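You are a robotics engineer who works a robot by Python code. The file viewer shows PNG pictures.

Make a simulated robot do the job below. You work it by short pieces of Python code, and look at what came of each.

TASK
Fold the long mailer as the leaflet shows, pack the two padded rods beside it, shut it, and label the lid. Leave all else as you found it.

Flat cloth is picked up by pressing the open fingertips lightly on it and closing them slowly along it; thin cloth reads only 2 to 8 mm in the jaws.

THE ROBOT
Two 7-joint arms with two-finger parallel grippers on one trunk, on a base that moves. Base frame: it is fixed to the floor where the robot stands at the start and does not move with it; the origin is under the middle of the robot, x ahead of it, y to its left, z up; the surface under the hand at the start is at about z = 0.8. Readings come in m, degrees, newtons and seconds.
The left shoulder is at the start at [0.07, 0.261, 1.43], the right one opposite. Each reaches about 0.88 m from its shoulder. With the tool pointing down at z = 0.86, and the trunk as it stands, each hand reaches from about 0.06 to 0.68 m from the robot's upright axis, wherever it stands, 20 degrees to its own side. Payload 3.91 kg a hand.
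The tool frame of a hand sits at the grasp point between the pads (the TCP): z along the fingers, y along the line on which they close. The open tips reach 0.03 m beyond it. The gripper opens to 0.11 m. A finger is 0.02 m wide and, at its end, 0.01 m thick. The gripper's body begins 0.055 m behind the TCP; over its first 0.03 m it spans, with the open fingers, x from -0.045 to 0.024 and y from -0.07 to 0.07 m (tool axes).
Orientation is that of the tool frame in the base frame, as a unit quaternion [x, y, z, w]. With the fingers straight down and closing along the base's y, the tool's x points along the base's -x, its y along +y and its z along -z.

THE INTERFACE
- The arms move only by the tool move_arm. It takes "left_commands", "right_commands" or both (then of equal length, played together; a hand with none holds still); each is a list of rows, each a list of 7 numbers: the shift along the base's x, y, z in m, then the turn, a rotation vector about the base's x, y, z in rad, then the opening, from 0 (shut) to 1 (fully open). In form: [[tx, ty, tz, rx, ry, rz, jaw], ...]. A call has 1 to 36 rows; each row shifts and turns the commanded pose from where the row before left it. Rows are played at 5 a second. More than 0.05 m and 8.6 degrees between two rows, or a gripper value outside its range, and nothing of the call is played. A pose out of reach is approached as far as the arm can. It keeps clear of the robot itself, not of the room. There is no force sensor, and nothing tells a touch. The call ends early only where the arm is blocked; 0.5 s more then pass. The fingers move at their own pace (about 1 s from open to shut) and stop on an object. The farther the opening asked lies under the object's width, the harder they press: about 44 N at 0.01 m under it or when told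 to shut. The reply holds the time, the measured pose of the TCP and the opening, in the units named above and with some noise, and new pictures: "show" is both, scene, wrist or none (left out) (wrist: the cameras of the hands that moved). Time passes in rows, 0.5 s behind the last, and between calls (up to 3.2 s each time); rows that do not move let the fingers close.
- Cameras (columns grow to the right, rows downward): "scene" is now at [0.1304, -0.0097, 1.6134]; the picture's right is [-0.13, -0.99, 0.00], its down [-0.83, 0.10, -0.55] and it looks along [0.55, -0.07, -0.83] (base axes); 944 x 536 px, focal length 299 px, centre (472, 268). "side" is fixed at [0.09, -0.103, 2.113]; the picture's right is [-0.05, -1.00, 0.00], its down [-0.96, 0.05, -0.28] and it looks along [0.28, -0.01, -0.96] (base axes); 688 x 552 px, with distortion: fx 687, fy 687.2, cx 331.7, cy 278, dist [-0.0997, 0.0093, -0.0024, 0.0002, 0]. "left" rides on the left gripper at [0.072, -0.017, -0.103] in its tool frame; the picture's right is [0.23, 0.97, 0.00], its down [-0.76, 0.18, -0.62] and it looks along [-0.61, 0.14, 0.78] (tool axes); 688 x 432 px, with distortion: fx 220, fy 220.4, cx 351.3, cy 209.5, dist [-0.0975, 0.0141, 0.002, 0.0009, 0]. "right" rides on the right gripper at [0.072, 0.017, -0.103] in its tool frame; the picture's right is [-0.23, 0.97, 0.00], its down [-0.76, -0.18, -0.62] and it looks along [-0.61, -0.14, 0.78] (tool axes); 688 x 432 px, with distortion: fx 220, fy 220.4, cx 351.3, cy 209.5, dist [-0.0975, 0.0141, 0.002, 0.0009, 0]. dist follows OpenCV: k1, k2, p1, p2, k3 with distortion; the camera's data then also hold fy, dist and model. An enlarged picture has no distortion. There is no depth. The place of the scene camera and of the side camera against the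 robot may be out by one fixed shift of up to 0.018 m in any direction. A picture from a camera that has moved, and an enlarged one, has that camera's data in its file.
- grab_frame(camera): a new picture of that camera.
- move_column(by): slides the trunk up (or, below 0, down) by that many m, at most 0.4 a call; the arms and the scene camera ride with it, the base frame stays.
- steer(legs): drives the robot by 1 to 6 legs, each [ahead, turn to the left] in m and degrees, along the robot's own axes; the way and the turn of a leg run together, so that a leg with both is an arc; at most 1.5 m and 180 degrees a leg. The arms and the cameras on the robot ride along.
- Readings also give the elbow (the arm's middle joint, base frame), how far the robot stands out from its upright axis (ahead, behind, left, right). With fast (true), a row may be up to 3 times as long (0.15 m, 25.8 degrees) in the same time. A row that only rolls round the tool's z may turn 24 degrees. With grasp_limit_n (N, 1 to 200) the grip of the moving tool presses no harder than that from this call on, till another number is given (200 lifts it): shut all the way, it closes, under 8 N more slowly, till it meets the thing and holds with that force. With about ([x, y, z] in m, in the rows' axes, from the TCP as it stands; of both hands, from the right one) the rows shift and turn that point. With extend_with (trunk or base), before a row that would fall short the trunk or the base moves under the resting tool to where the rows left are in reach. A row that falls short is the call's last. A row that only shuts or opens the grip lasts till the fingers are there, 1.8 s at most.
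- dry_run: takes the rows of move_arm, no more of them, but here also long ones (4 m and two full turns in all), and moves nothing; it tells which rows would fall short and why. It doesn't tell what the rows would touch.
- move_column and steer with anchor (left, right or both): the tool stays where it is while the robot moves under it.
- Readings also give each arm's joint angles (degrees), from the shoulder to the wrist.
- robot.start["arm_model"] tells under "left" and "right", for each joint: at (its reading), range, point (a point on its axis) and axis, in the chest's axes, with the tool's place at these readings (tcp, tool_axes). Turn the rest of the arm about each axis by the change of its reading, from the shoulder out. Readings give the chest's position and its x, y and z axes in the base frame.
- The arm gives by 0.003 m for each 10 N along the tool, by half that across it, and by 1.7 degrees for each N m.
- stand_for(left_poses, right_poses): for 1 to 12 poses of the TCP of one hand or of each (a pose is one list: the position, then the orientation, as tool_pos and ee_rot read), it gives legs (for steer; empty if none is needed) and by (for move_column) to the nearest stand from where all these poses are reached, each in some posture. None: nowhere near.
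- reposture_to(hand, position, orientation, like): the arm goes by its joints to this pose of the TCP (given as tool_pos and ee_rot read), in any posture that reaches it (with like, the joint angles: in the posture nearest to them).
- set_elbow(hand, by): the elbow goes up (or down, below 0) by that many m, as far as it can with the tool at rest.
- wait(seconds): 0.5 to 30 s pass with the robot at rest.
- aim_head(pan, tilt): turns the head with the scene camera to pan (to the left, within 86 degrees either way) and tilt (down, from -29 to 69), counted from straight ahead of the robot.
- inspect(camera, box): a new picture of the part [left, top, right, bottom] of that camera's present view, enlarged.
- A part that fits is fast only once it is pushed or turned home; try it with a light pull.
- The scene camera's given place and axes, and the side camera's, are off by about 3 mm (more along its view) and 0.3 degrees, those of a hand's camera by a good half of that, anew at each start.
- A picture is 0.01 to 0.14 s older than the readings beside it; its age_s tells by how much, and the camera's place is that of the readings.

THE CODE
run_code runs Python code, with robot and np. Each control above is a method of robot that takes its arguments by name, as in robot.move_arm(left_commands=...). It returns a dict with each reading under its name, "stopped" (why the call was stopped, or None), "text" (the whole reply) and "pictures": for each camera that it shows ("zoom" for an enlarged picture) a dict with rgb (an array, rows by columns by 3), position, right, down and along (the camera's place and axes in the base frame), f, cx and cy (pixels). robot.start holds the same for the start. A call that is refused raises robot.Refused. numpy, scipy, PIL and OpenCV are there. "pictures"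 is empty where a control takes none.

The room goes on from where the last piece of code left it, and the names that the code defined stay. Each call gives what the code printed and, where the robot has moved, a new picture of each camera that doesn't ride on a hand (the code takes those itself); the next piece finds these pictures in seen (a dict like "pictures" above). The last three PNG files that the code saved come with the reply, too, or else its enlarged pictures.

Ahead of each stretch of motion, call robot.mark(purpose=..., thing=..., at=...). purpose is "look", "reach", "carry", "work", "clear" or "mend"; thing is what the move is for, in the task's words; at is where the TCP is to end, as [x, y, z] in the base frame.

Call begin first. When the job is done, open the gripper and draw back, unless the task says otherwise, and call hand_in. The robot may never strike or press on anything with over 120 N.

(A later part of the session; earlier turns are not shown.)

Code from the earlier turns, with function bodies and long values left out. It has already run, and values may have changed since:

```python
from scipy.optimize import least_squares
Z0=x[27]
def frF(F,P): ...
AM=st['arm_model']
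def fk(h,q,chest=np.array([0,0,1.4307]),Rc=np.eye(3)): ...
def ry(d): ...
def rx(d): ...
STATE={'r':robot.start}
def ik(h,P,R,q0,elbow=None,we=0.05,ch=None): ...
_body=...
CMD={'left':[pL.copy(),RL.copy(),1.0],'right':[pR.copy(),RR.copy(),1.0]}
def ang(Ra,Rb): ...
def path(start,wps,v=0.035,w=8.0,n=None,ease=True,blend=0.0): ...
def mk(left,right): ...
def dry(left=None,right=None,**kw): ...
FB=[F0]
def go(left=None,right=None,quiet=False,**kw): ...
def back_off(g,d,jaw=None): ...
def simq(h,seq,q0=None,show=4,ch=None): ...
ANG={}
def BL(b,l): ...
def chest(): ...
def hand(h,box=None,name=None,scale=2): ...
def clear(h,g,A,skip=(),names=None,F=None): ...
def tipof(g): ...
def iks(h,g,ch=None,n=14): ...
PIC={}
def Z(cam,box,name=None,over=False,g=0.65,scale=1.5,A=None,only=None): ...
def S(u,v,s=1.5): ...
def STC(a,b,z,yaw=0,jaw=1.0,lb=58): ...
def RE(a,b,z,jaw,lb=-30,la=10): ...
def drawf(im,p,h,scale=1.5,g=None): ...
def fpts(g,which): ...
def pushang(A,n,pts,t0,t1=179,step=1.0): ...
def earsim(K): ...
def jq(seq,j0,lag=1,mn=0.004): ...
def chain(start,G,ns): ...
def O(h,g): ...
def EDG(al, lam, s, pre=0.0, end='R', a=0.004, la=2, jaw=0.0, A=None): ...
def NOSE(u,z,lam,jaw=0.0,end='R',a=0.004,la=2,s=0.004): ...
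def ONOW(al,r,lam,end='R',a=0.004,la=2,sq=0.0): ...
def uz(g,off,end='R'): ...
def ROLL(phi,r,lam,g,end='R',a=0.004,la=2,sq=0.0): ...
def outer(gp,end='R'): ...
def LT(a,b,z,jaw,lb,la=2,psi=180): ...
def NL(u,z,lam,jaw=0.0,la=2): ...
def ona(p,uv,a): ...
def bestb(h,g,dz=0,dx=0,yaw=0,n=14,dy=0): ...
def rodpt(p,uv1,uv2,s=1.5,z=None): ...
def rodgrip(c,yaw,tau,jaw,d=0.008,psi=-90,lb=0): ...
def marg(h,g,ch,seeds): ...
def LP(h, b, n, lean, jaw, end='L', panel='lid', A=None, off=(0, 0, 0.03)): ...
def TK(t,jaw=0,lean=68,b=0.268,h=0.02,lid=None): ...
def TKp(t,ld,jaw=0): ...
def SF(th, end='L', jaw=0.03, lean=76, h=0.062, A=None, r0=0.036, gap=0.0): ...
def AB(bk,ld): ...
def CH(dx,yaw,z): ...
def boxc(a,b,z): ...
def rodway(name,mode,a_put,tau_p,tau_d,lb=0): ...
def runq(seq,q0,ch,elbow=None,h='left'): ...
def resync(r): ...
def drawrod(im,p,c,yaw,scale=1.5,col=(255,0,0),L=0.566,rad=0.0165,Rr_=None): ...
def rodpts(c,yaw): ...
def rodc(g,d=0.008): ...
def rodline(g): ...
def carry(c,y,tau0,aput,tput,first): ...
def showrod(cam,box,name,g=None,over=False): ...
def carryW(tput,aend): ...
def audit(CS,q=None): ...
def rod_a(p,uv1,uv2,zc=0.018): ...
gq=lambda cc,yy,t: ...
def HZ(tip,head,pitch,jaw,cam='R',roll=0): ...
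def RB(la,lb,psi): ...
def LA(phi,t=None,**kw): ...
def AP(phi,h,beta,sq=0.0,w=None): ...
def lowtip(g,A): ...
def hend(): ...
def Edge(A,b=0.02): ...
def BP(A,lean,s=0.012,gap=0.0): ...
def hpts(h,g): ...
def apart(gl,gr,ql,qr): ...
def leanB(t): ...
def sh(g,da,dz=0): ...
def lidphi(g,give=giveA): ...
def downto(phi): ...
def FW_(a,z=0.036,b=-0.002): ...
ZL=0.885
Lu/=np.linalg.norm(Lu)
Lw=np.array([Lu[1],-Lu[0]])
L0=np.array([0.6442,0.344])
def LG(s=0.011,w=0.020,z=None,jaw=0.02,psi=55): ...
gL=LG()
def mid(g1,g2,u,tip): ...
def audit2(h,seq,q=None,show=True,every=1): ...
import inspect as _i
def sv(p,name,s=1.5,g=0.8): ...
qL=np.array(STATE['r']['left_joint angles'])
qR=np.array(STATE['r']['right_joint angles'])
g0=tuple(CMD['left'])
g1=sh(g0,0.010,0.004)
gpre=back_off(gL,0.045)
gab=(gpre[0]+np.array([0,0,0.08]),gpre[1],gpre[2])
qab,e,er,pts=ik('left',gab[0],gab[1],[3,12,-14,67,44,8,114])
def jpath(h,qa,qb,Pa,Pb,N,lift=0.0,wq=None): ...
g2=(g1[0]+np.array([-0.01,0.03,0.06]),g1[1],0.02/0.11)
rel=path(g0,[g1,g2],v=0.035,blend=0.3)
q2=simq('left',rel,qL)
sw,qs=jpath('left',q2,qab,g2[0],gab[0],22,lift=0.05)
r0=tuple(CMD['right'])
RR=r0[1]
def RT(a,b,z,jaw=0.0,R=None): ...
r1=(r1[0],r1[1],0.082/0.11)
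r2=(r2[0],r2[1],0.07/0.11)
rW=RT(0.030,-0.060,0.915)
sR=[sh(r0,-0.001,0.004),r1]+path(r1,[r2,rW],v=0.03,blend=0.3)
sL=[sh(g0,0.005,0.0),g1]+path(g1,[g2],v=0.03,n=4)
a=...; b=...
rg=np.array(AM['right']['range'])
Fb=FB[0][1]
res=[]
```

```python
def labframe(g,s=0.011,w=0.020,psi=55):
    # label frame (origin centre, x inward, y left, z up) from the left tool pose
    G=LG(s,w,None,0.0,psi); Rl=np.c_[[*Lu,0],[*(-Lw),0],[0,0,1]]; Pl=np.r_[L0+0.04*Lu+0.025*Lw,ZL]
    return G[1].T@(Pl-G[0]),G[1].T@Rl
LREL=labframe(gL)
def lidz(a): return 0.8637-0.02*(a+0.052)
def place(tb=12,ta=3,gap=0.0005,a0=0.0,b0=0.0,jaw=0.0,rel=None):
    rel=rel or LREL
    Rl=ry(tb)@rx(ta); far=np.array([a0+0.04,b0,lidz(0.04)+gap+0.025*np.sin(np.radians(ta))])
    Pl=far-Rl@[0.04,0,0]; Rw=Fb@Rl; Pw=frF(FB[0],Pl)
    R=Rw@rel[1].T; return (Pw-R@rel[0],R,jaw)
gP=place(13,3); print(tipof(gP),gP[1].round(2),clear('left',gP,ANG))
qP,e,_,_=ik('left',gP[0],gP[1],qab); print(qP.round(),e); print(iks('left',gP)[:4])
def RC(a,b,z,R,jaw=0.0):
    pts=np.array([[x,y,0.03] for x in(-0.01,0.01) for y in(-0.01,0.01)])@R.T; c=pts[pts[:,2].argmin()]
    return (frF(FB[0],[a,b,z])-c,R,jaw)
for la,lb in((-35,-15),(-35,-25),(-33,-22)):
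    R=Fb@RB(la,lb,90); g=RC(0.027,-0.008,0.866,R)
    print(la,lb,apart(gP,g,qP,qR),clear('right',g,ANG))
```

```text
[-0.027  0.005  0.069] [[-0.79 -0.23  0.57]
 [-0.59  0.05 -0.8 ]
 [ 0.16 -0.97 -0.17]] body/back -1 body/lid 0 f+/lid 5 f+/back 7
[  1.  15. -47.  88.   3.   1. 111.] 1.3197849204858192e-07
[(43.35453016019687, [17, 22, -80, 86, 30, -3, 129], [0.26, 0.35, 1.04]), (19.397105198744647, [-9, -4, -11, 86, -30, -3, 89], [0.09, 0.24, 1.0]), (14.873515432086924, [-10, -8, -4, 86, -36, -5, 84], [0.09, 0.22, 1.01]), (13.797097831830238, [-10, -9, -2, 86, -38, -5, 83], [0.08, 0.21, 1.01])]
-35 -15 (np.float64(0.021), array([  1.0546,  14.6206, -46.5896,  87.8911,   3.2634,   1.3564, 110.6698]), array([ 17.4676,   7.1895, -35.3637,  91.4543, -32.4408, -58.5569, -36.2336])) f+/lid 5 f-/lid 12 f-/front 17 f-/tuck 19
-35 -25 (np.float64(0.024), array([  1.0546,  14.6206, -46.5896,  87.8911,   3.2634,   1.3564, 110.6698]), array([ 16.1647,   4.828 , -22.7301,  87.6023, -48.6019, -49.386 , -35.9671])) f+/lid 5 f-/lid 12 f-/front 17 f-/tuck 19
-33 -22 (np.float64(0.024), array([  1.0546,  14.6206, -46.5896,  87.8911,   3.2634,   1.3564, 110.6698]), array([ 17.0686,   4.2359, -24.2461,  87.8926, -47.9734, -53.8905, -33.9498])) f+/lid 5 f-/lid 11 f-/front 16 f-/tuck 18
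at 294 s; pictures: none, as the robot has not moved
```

```python
hand('left',name='a.png'); hand('right',name='b.png')
p=Z('side',[240,160,380,300],'c.png',g=0.55)
for psi in (40,45,50,55):
    g=LG(psi=psi); rel_=labframe(g,psi=psi); gp=place(13,3,rel=rel_)
    print(psi,'pick',clear('left',g,ANG),'| pre',clear('left',back_off(g,0.035),ANG),'| place',clear('left',gp,ANG))
```

```text
40 pick body/sfL -1 body/owL -1 body/iwL -1 body/beL -1 | pre body/iwL -1 body/beL -1 body/owL -1 body/stL -1 | place f+/lid 6 f+/back 7 body/lid 15 body/back 15
45 pick body/beL -1 body/iwL -1 body/sfL -1 body/owL -1 | pre body/back -1 body/owL -1 body/beL -1 body/iwL -1 | place f+/lid 6 f+/back 7 body/back 7 body/lid 7
50 pick body/stL -1 f-/disp 0 body/owL 0 body/iwL 3 | pre body/sfL -1 body/beL -1 body/stL -1 body/iwL -1 | place body/back -1 body/lid 1 f+/lid 6 f+/back 7
55 pick f-/disp 0 body/disp 13 body/owL 14 body/stL 14 | pre f-/disp 0 body/owL 5 body/stL 6 body/back 8 | place body/back -1 body/lid 0 f+/lid 5 f+/back 7
at 294 s; pictures: a.png, b.png, c.png
```

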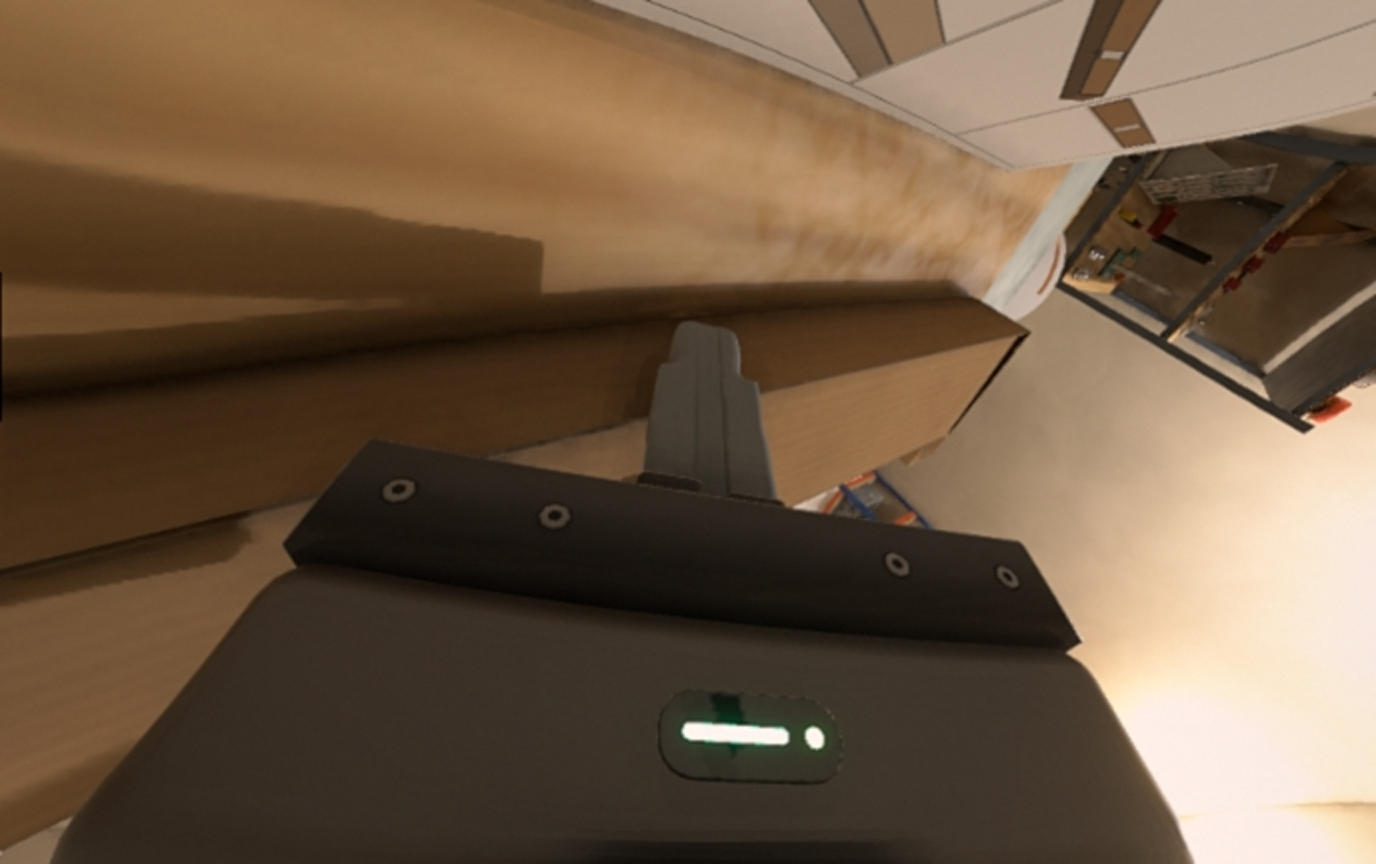

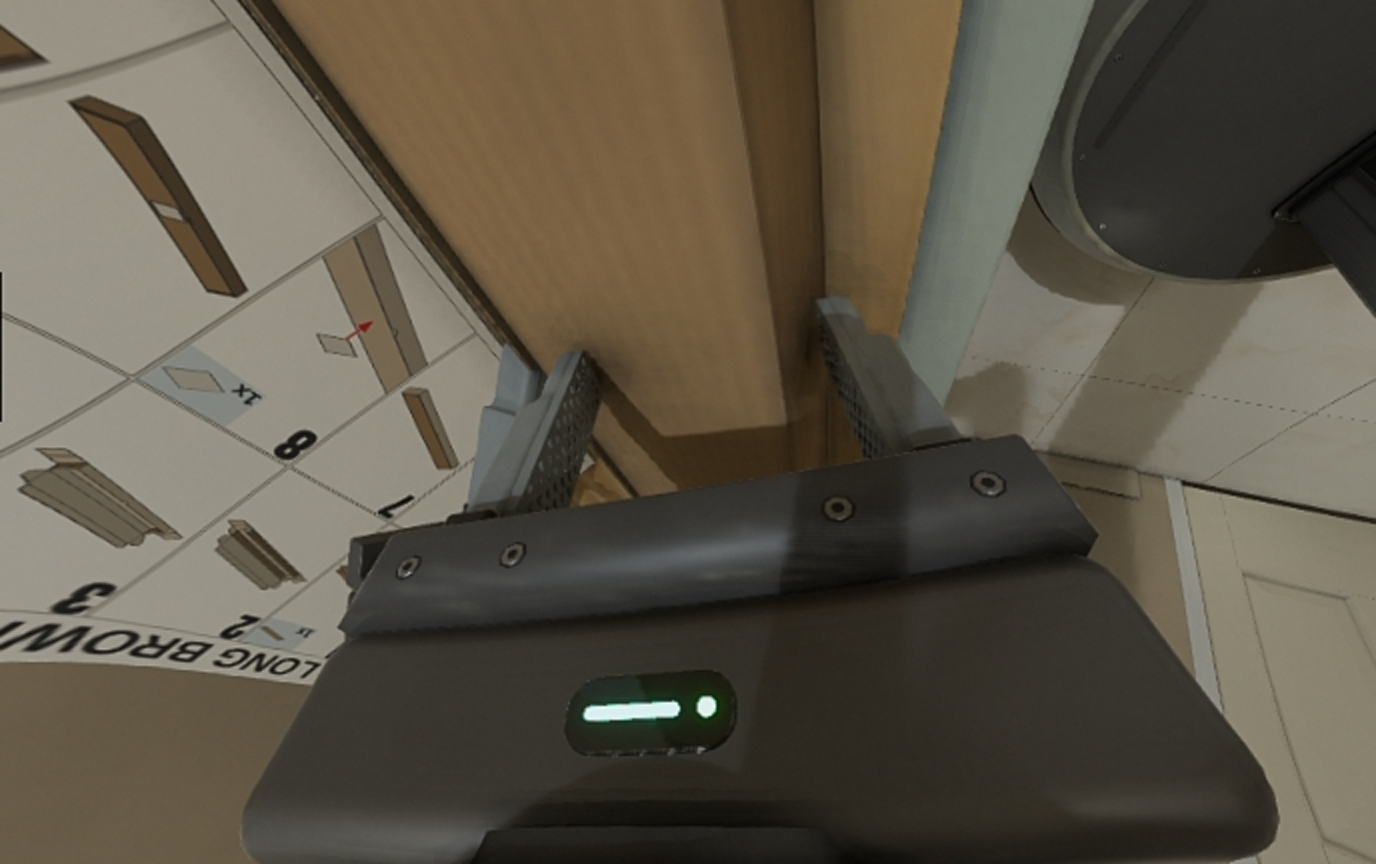

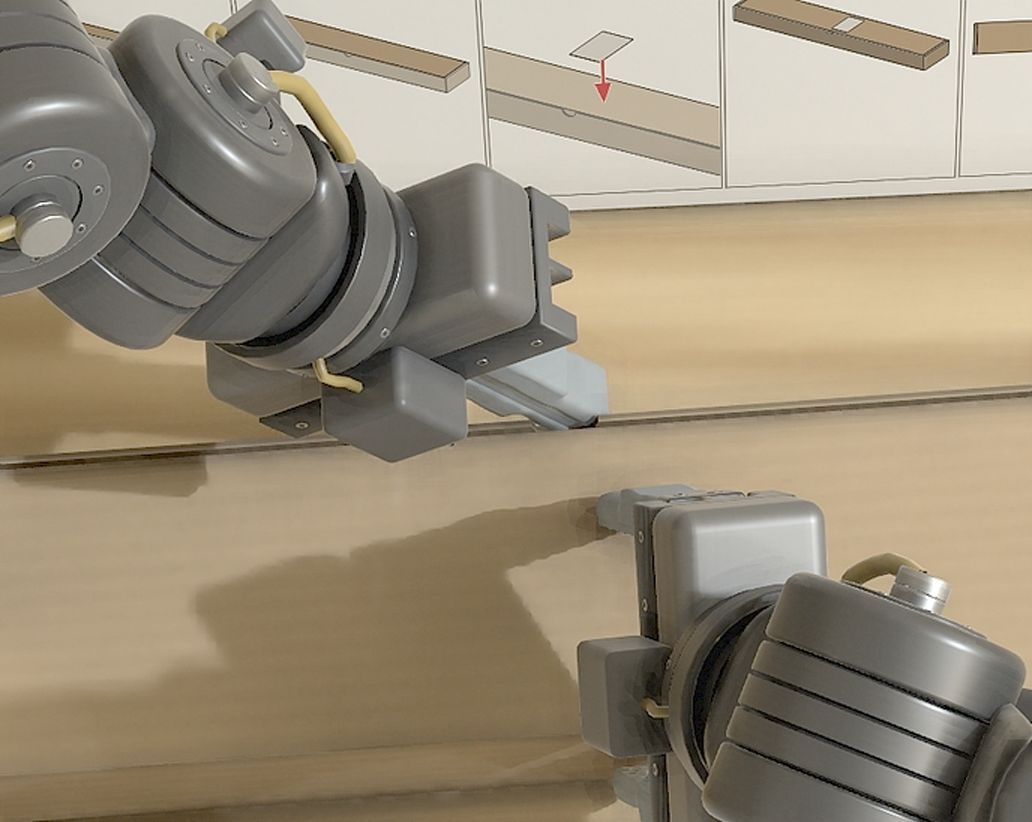

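```python
_body_old=_body.copy()
m=(_body[:,2]>-0.1155)&(_body[:,0]<-0.025)&(np.abs(_body[:,1])>0.021)
b2=_body.copy(); b2[m,0]=-0.025; _body=b2
for psi in (50,52,55):
    g=LG(psi=psi); rel_=labframe(g,psi=psi); gp=place(13,3,rel=rel_)
    print(psi,'pick',clear('left',g,ANG),'| pre',clear('left',back_off(g,0.035),ANG),'| place',clear('left',gp,ANG))
RP=Fb@RB(-35,-22,90)
r2m=mid(r0,(r0[0],RP,0.07/0.11),0.5,frF(FB[0],[-0.017,-0.024,Z0+0.033+0.058])); r2m=(r2m[0],r2m[1],0.075/0.11)
rW=RT(0.032,-0.060,0.915,R=RP)
sR=[sh(r0,-0.001,0.004),r1]+path(r1,[r2m,rW],v=0.03,blend=0.3)
qr=audit2('right',sR,qR)
dry(left=sL,right=sR)
```

```text
50 pick body/stL -1 f-/disp 0 body/owL 0 body/iwL 3 | pre body/sfL -1 body/beL -1 body/stL -1 body/iwL -1 | place f+/lid 6 f+/back 7 body/lid 8 body/back 8
52 pick f-/disp 0 body/owL 4 body/stL 4 body/beL 8 | pre body/beL -1 body/stL -1 body/owL -1 f-/disp 0 | place f+/lid 5 body/lid 7 f+/back 7 body/back 8
55 pick f-/disp 0 body/disp 13 body/owL 14 body/stL 14 | pre f-/disp 0 body/owL 5 body/stL 6 body/back 8 | place f+/lid 5 body/lid 6 f+/back 7 body/back 7
0 [ 0.474 -0.117  0.848] f+/back -1 f-/lid 1 f+/lid 13 f+/base 17 | arm box 139 tab 143 [13, 4, -23, 92, -55, -66, -26] 0.0
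1 [ 0.473 -0.118  0.856] f+/back 2 f-/lid 10 f+/lid 13 f+/base 24 | arm box 145 tab 143 [13, 3, -21, 93, -59, -67, -24] 0.0
2 [ 0.474 -0.118  0.866] f+/back 1 f+/lid 8 f-/lid 20 f+/base 32 | arm box 151 tab 143 [13, 3, -19, 95, -62, -67, -22] 0.0
3 [ 0.475 -0.119  0.886] f+/back 1 f+/lid 1 f-/lid 41 f+/base 51 | arm box 166 tab 143 [13, 3, -17, 98, -68, -66, -19] 0.0
4 [ 0.482 -0.125  0.904] f+/lid 16 f+/back 17 f-/lid 56 f-/front 63 | arm box 175 tab 145 [14, 3, -15, 100, -71, -63, -18] 0.0
5 [ 0.501 -0.138  0.909] f+/lid 28 f+/back 46 f-/lid 55 f-/front 59 | arm box 173 tab 149 [16, 5, -14, 97, -69, -59, -21] 0.0
6 [ 0.518 -0.15   0.913] f+/lid 40 f-/lid 53 f+/front 53 f-/front 54 | arm box 170 tab 153 [17, 6, -13, 95, -67, -56, -25] 0.0
7 [ 0.525 -0.155  0.915] f+/lid 46 f+/front 51 f-/lid 52 f-/front 52 | arm box 169 tab 155 [18, 6, -12, 94, -66, -54, -26] 0.0
left n 8 max step 0.023 0.0
right n 8 max step 0.0233 3.0
every row is in reach
at 294 s; pictures: scene, side
```

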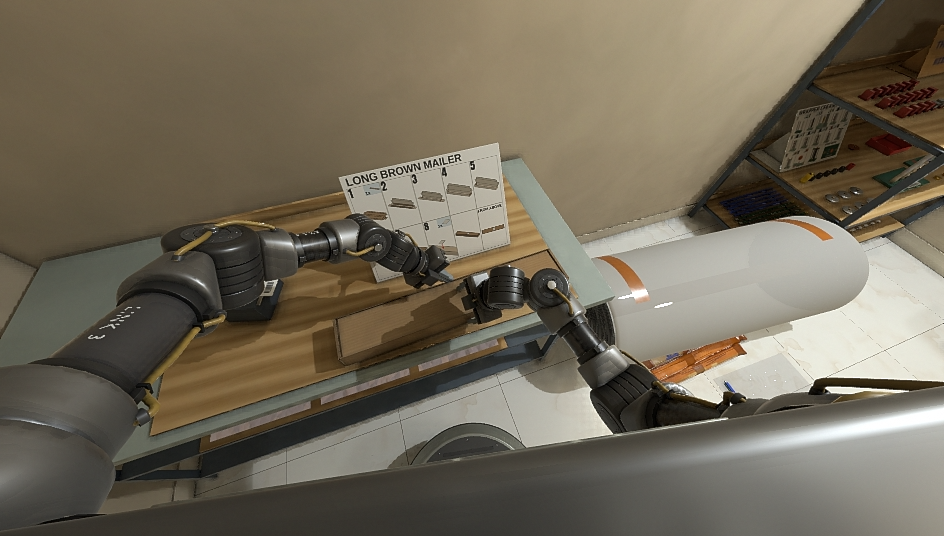

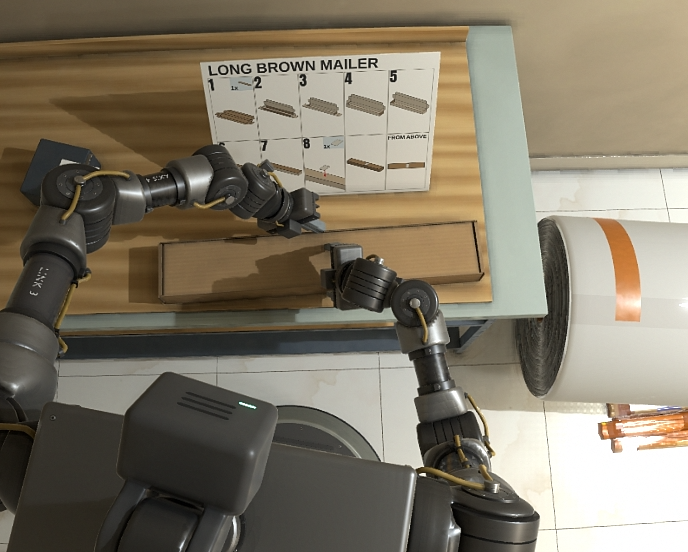

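```python
r1=sh(r0,-0.007,0.014); r1=(r1[0],r1[1],0.078/0.11)
r2m=mid(r0,(r0[0],RP,0),0.5,frF(FB[0],[-0.024,-0.024,Z0+0.033+0.060])); r2m=(r2m[0],r2m[1],0.078/0.11)
sR=[sh(r0,-0.003,0.004),r1]+path(r1,[r2m,rW],v=0.03,blend=0.3)
qr=audit2('right',sR,qR,every=2)
robot.mark(purpose='clear',thing='the shut mailer',at=[float(x) for x in g2[0]])
r=go(left=sL,right=sR)
o=Z('side',[150,200,500,320],'a.png',g=0.7,scale=2)
hand('left',name='b.png'); hand('right',name='c.png')
```

```text
0 [ 0.472 -0.118  0.848] f-/lid 1 f+/back 1 f+/lid 15 f+/table 17 | arm box 140 tab 142 [13, 4, -23, 92, -55, -66, -25] 0.0
2 [ 0.468 -0.118  0.868] f+/back 5 f+/lid 10 f-/lid 21 f+/base 37 | arm box 155 tab 141 [12, 3, -19, 96, -64, -68, -21] 0.0
4 [ 0.478 -0.126  0.906] f+/lid 17 f+/back 18 f-/lid 58 f-/front 68 | arm box 179 tab 144 [14, 3, -14, 101, -73, -64, -16] 0.0
6 [ 0.517 -0.15   0.913] f+/lid 40 f-/lid 53 f+/front 54 f-/front 55 | arm box 171 tab 152 [17, 6, -12, 95, -67, -56, -25] 0.0
7 [ 0.525 -0.155  0.915] f+/lid 46 f+/front 51 f-/lid 52 f-/front 52 | arm box 169 tab 155 [18, 6, -12, 94, -66, -55, -26] 0.0
left tip [0.0632 0.0231 0.1026] give mm [0.  1.9 0.2] rot [ 0.1  0.1 -0.2] w 0.0199 q [71, 21, -104, 80, -35, 1, -21] elb [0.49 0.29 1.26]
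right tip [ 0.0319 -0.0602  0.1055] give mm [-0.1 -0.2  1.3] rot [ 0.   0.2 -0. ] w 0.0 q [18, 5, -10, 94, -68, -56, -27] elb [ 0.15 -0.3   1.03]
t 295.9 chest [0.0054, 0.0242, 1.3828] stopped None
at 296 s; pictures: scene, side, a.png, b.png, c.png
```

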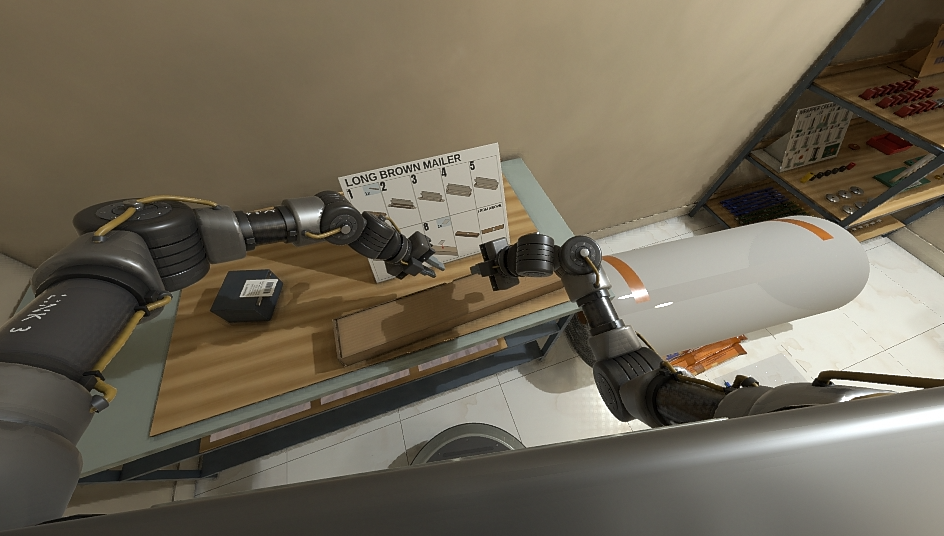

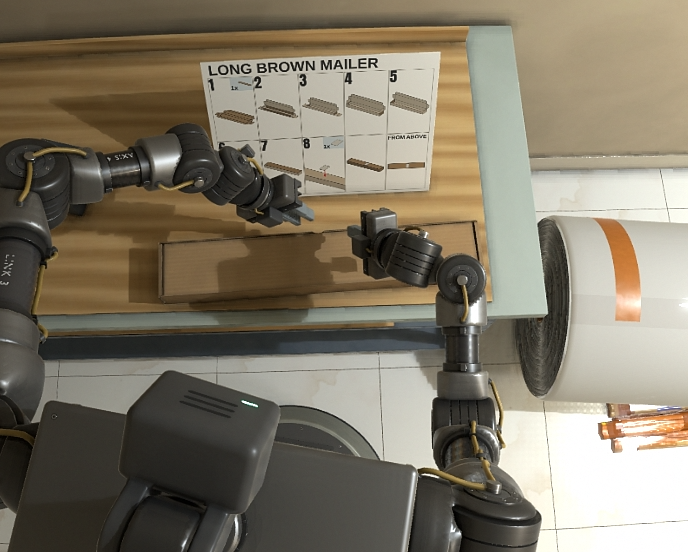

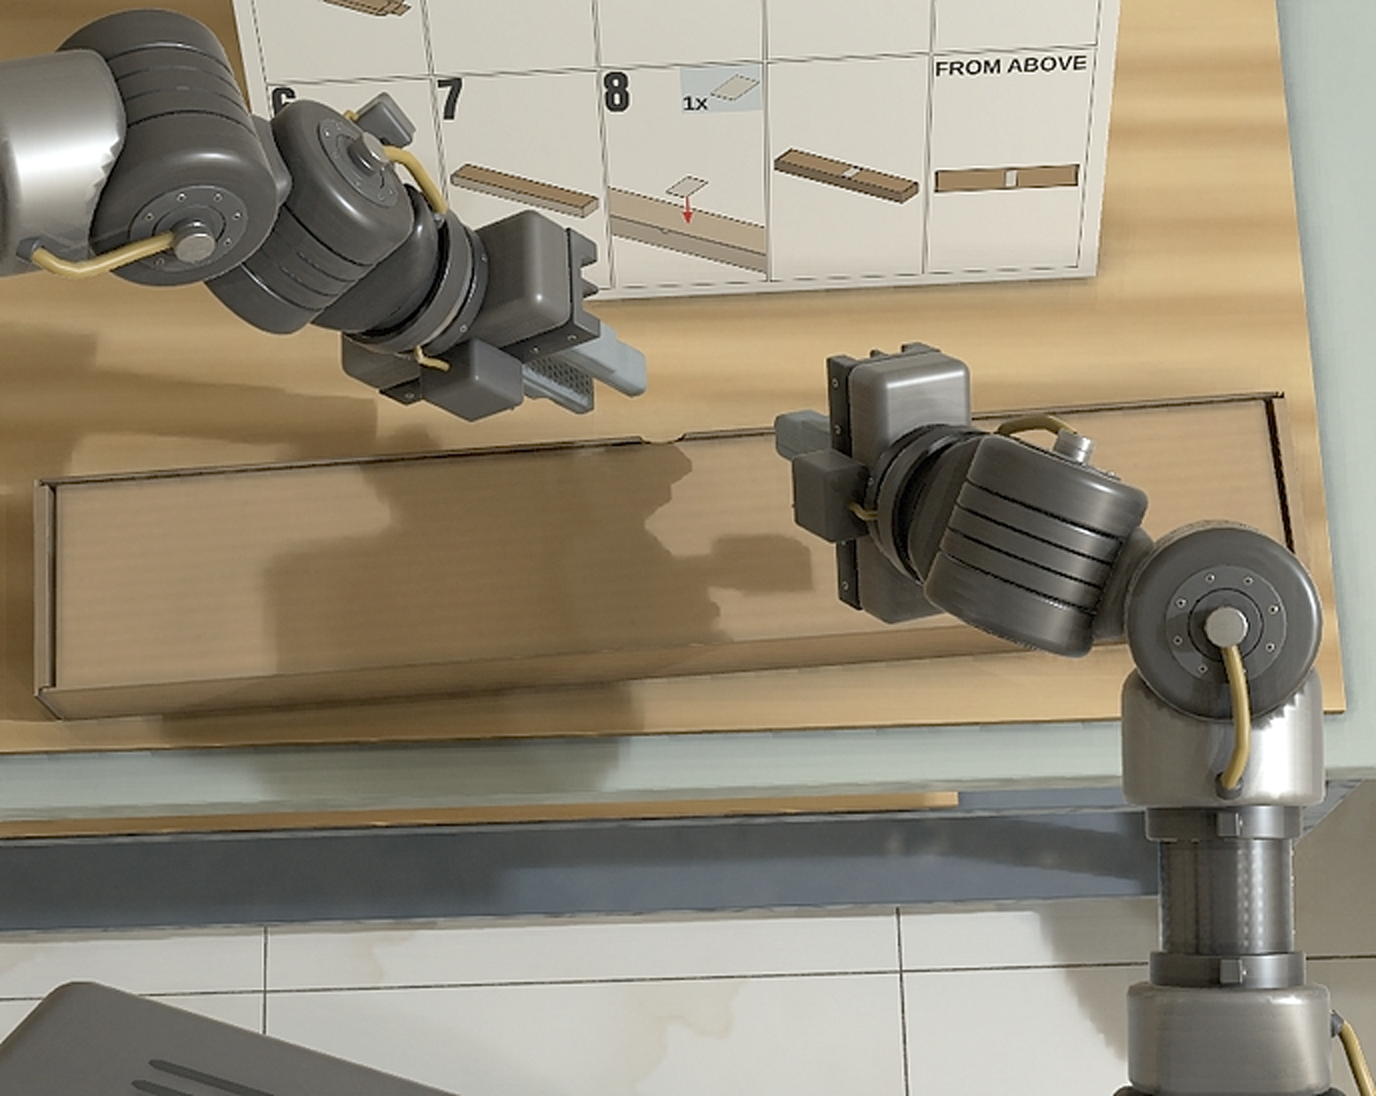

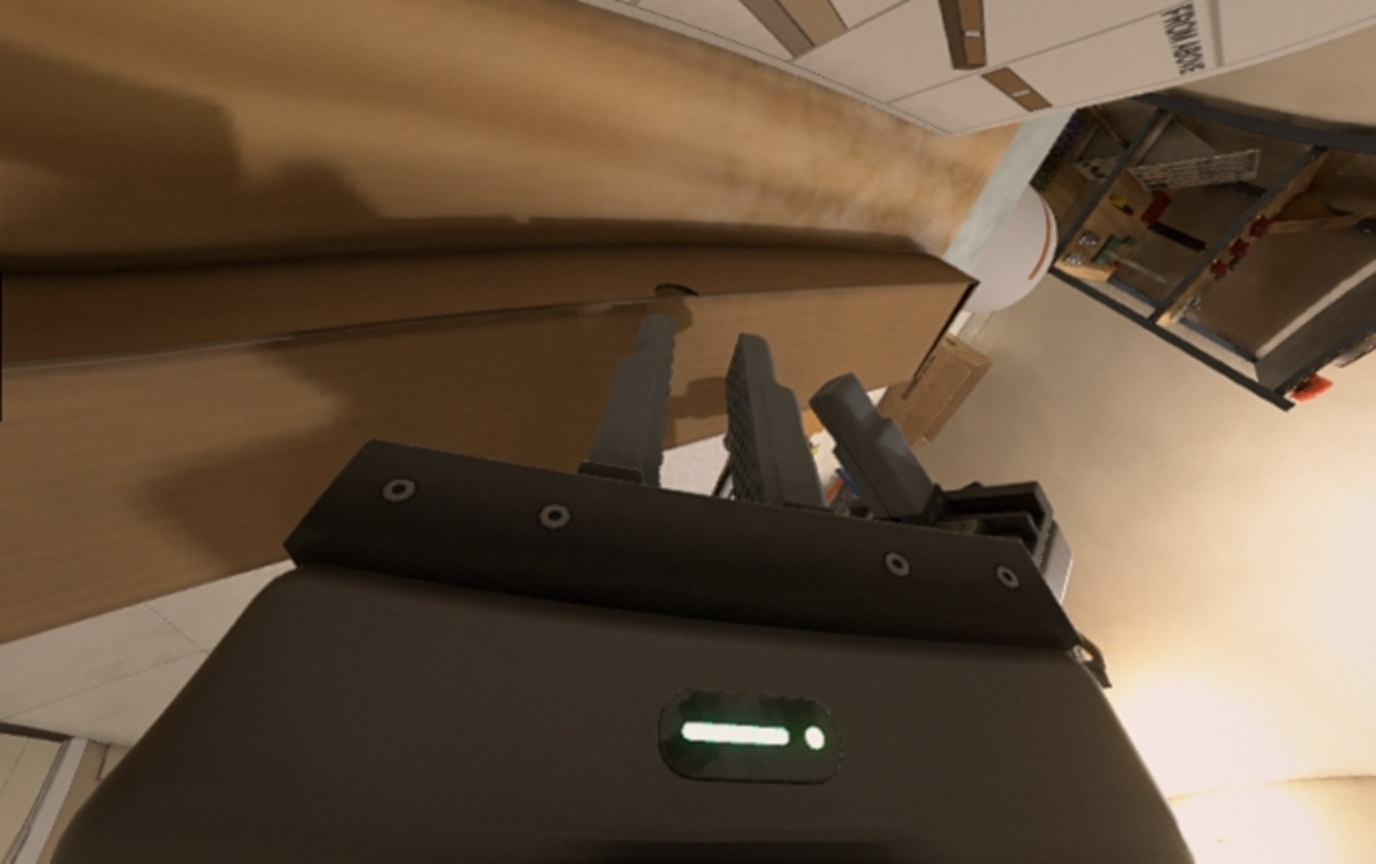

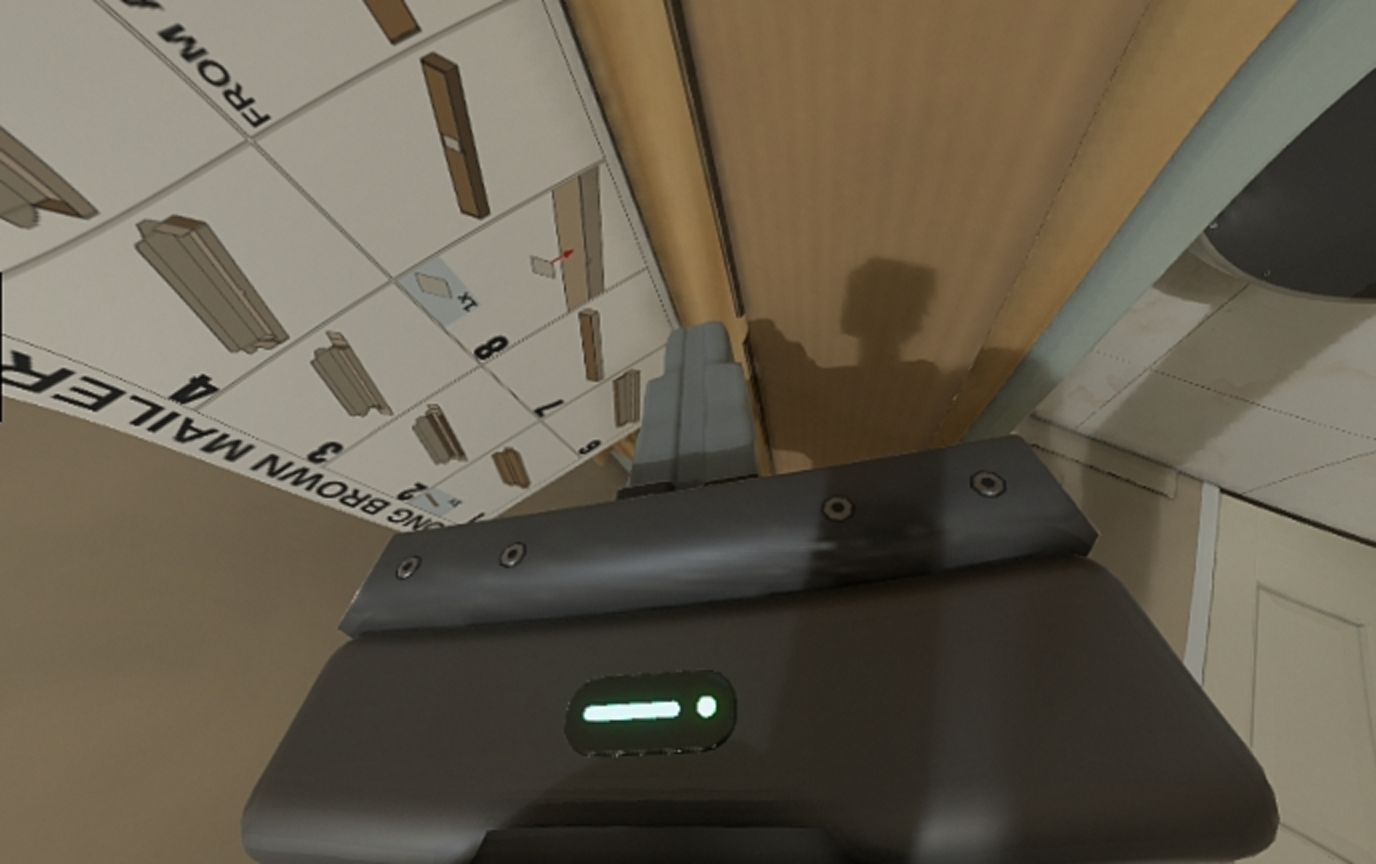

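```python
Z('left',[250,100,400,190],'a.png',g=0.55,scale=2)
Z('left',[400,90,520,170],'b.png',g=0.55,scale=2)
Z('side',[130,215,330,325],'c.png',over=True,g=0.6,scale=2,only=['lid','front','back','owL'])
qL=np.array(STATE['r']['left_joint angles']); g2=tuple(CMD['left'])
gpre=back_off(gL,0.035); gab=(gpre[0]+np.array([0,0,0.05]),gpre[1],gpre[2])
qab,e,er,pts=ik('left',gab[0],gab[1],[3,12,-14,67,44,8,114])
sw,qs=jpath('left',qL,qab,g2[0],gab[0],22,lift=0.06)
sS=path(g2,sw,v=0.04,w=8.0)
print(len(sS)); 
for g in sS[::2]: print(tipof(g).round(3),clear('left',g,ANG))
dry(left=sS)
```

```text
31
[0.064 0.026 0.106] f-/front 42 f-/tuck 46 f-/lid 46 f+/front 60
[0.068 0.049 0.12 ] f-/front 55 f-/tuck 59 f-/lid 59 f+/front 75
[0.073 0.072 0.134] f-/front 67 f-/tuck 71 f-/lid 71 cam/leaf 88
[0.079 0.096 0.147] f-/front 79 f-/tuck 83 f-/lid 83 body/front 93
[0.086 0.121 0.16 ] cam/front 89 cam/stL 91 cam/iwL 91 cam/owL 91
[0.093 0.147 0.17 ] cam/owL 70 cam/stL 70 cam/front 70 cam/iwL 70
[0.101 0.175 0.177] cam/stL 57 cam/owL 57 cam/iwL 59 cam/front 59
[0.109 0.202 0.182] cam/stL 47 cam/owL 47 cam/iwL 49 cam/feL 52
[0.117 0.226 0.184] cam/stL 37 cam/owL 37 cam/iwL 39 cam/lid 42
[0.123 0.249 0.184] cam/stL 31 cam/owL 31 cam/iwL 31 cam/lid 33
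[0.129 0.273 0.182] cam/iwL 31 cam/stL 31 cam/lid 32 cam/sfL 32
[0.135 0.3   0.177] cam/lid 37 cam/stL 40 cam/iwL 40 cam/sfL 40
[0.14  0.33  0.168] cam/lid 46 body/owL 47 body/stL 48 cam/iwL 48
[0.145 0.366 0.154] body/owL 40 body/stL 41 body/back 42 body/iwL 44
[0.149 0.404 0.137] f+/disp 23 body/owL 35 body/stL 36 body/back 38
[0.152 0.43  0.124] f+/disp 10 body/owL 36 body/stL 36 body/back 38
left n 31 max step 0.0194 7.9
every row is in reach
at 296 s; pictures: scene, side, a.png, b.png, c.png
```

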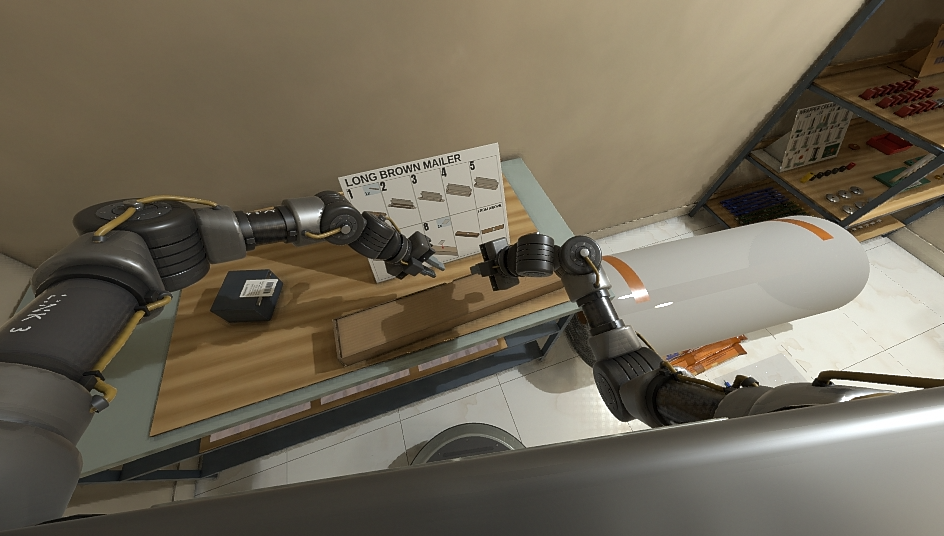

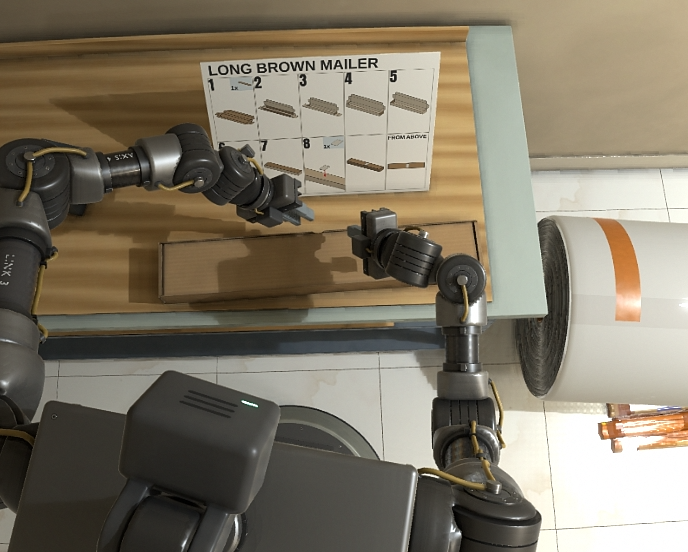

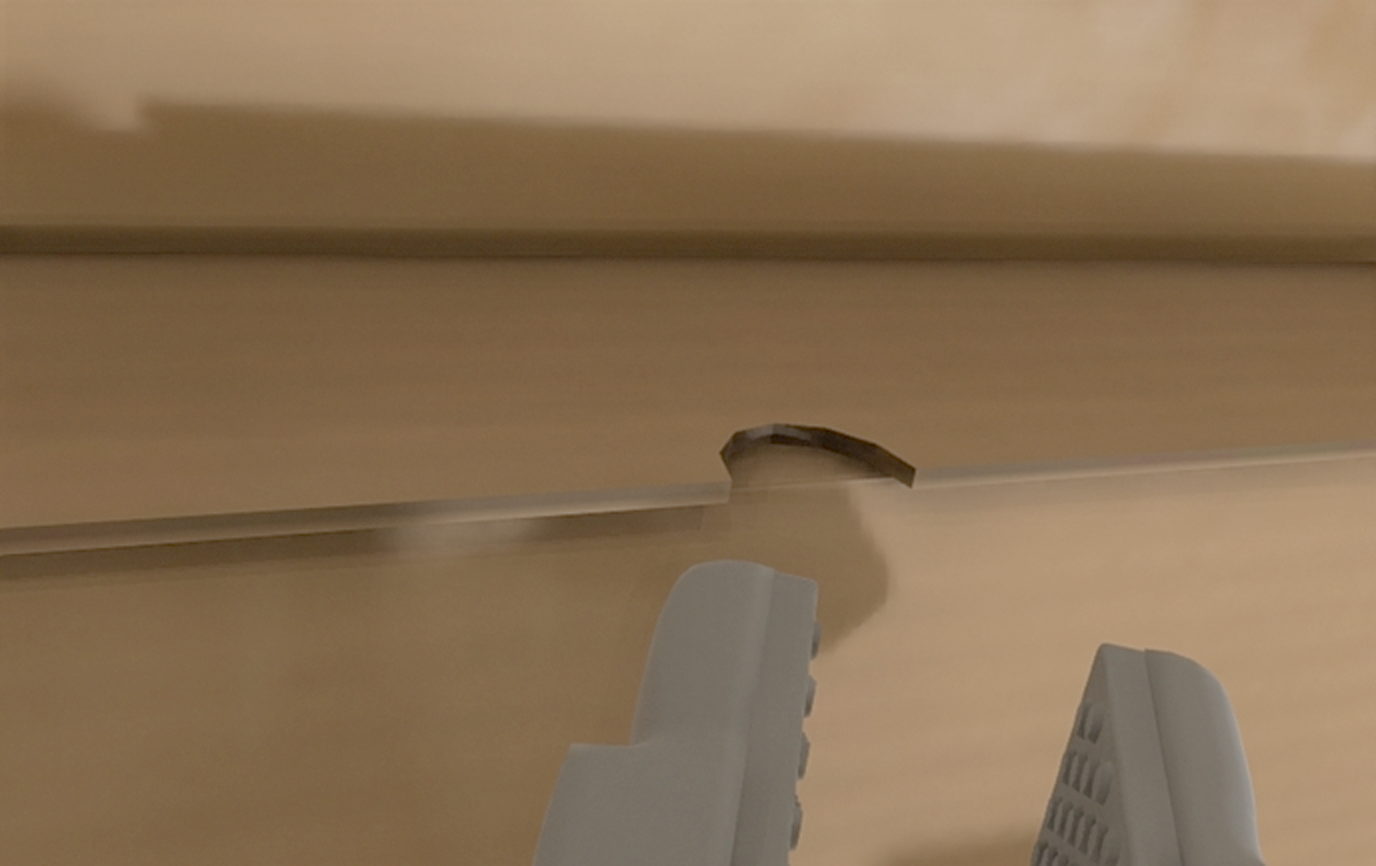

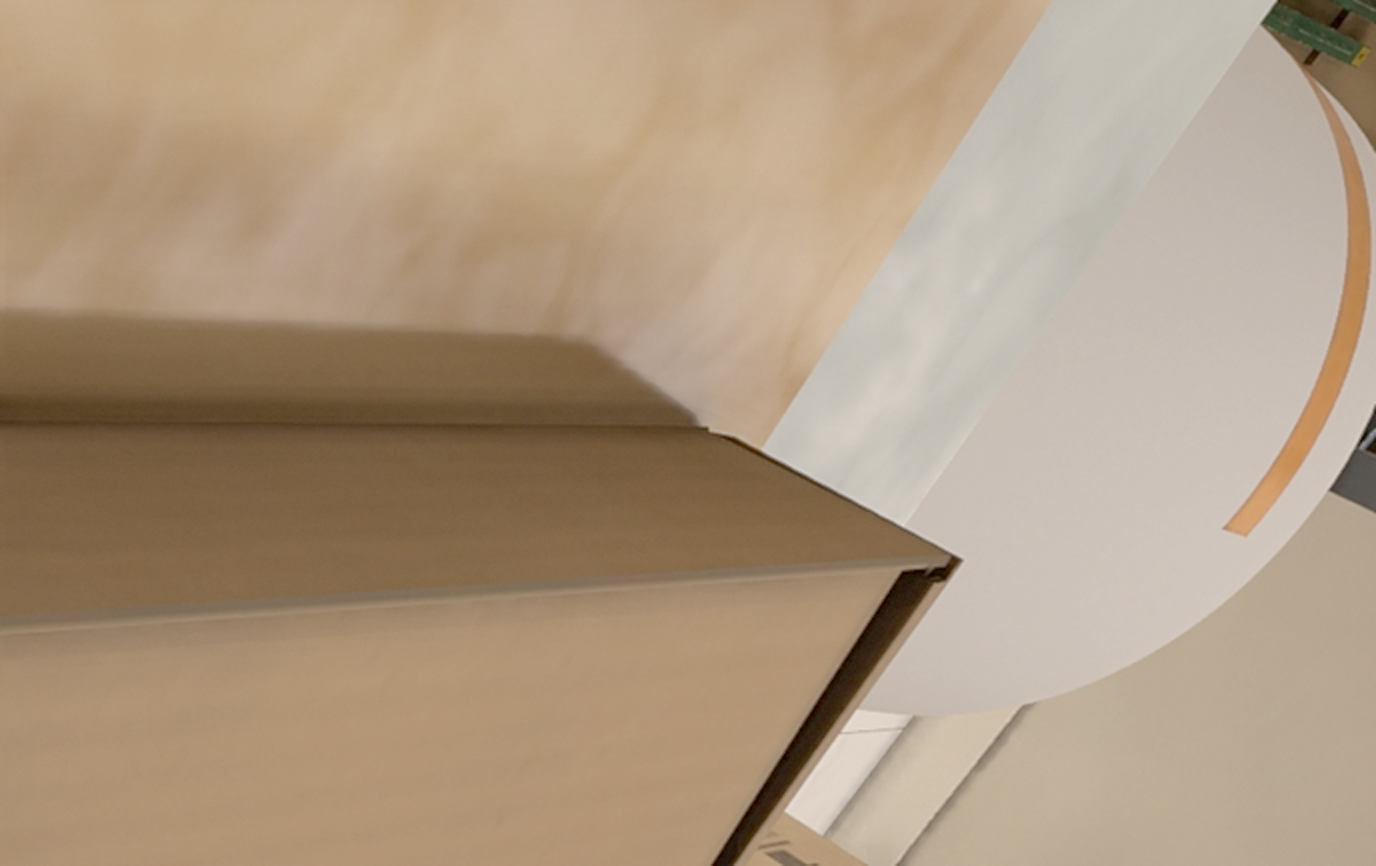

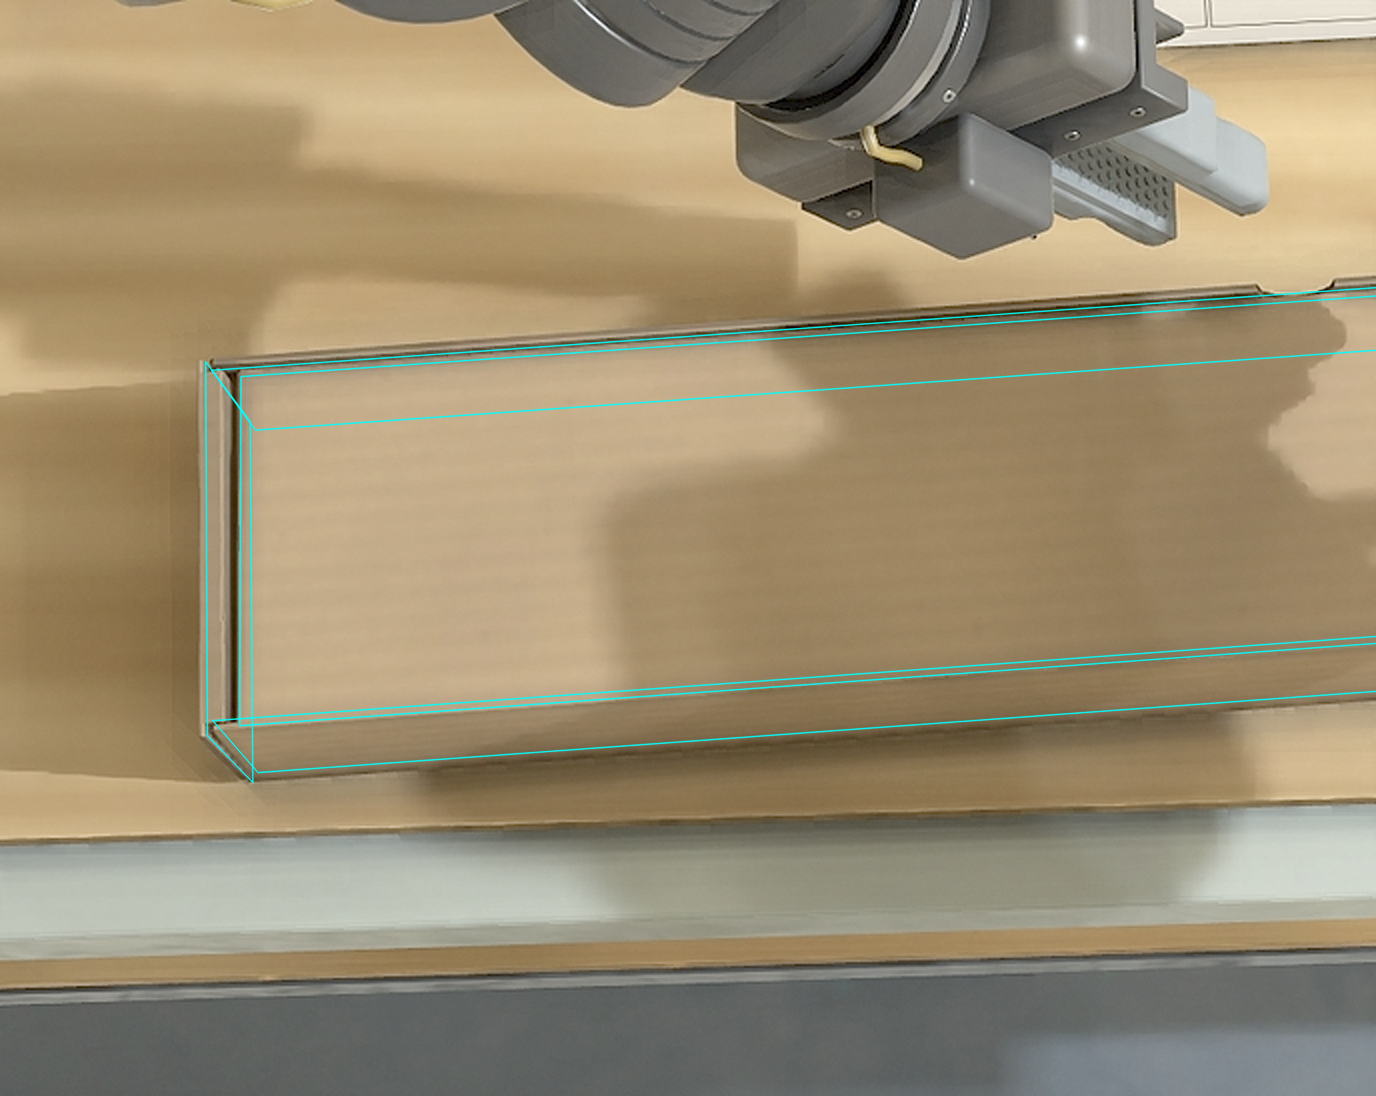

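```python
sw,qs=jpath('left',qL,qab,g2[0],gab[0],22,lift=0.07)
sS=path(g2,sw,v=0.04,w=8.0)
dry(left=sS)
robot.mark(purpose='reach',thing='the label',at=[float(x) for x in gab[0]])
r=go(left=sS)
PIC['labH1']=hand('left',name='a.png')
PIC['labH1z']=Z('left',[230,70,470,220],'b.png',g=0.7,scale=2)
Z('side',[15,130,215,300],'c.png',g=0.7,scale=2)
```

```text
left n 31 max step 0.0201 7.9
every row is in reach
left tip [0.1513 0.4307 0.1227] give mm [-0.9  0.7 -1.6] rot [ 0.  -0.1  0. ] w 0.0199 q [-1, 20, -28, 84, 57, -5, 114] elb [0.17 0.37 1.02]
right tip [ 0.032  -0.0602  0.1055] give mm [ 0.  -0.2  1.3] rot [-0.   0.1 -0. ] w 0.0 q [18, 5, -10, 94, -68, -56, -27] elb [ 0.15 -0.3   1.03]
t 302.6 chest [0.0053, 0.0244, 1.3826] stopped None
at 303 s; pictures: scene, side, a.png, b.png, c.png
```

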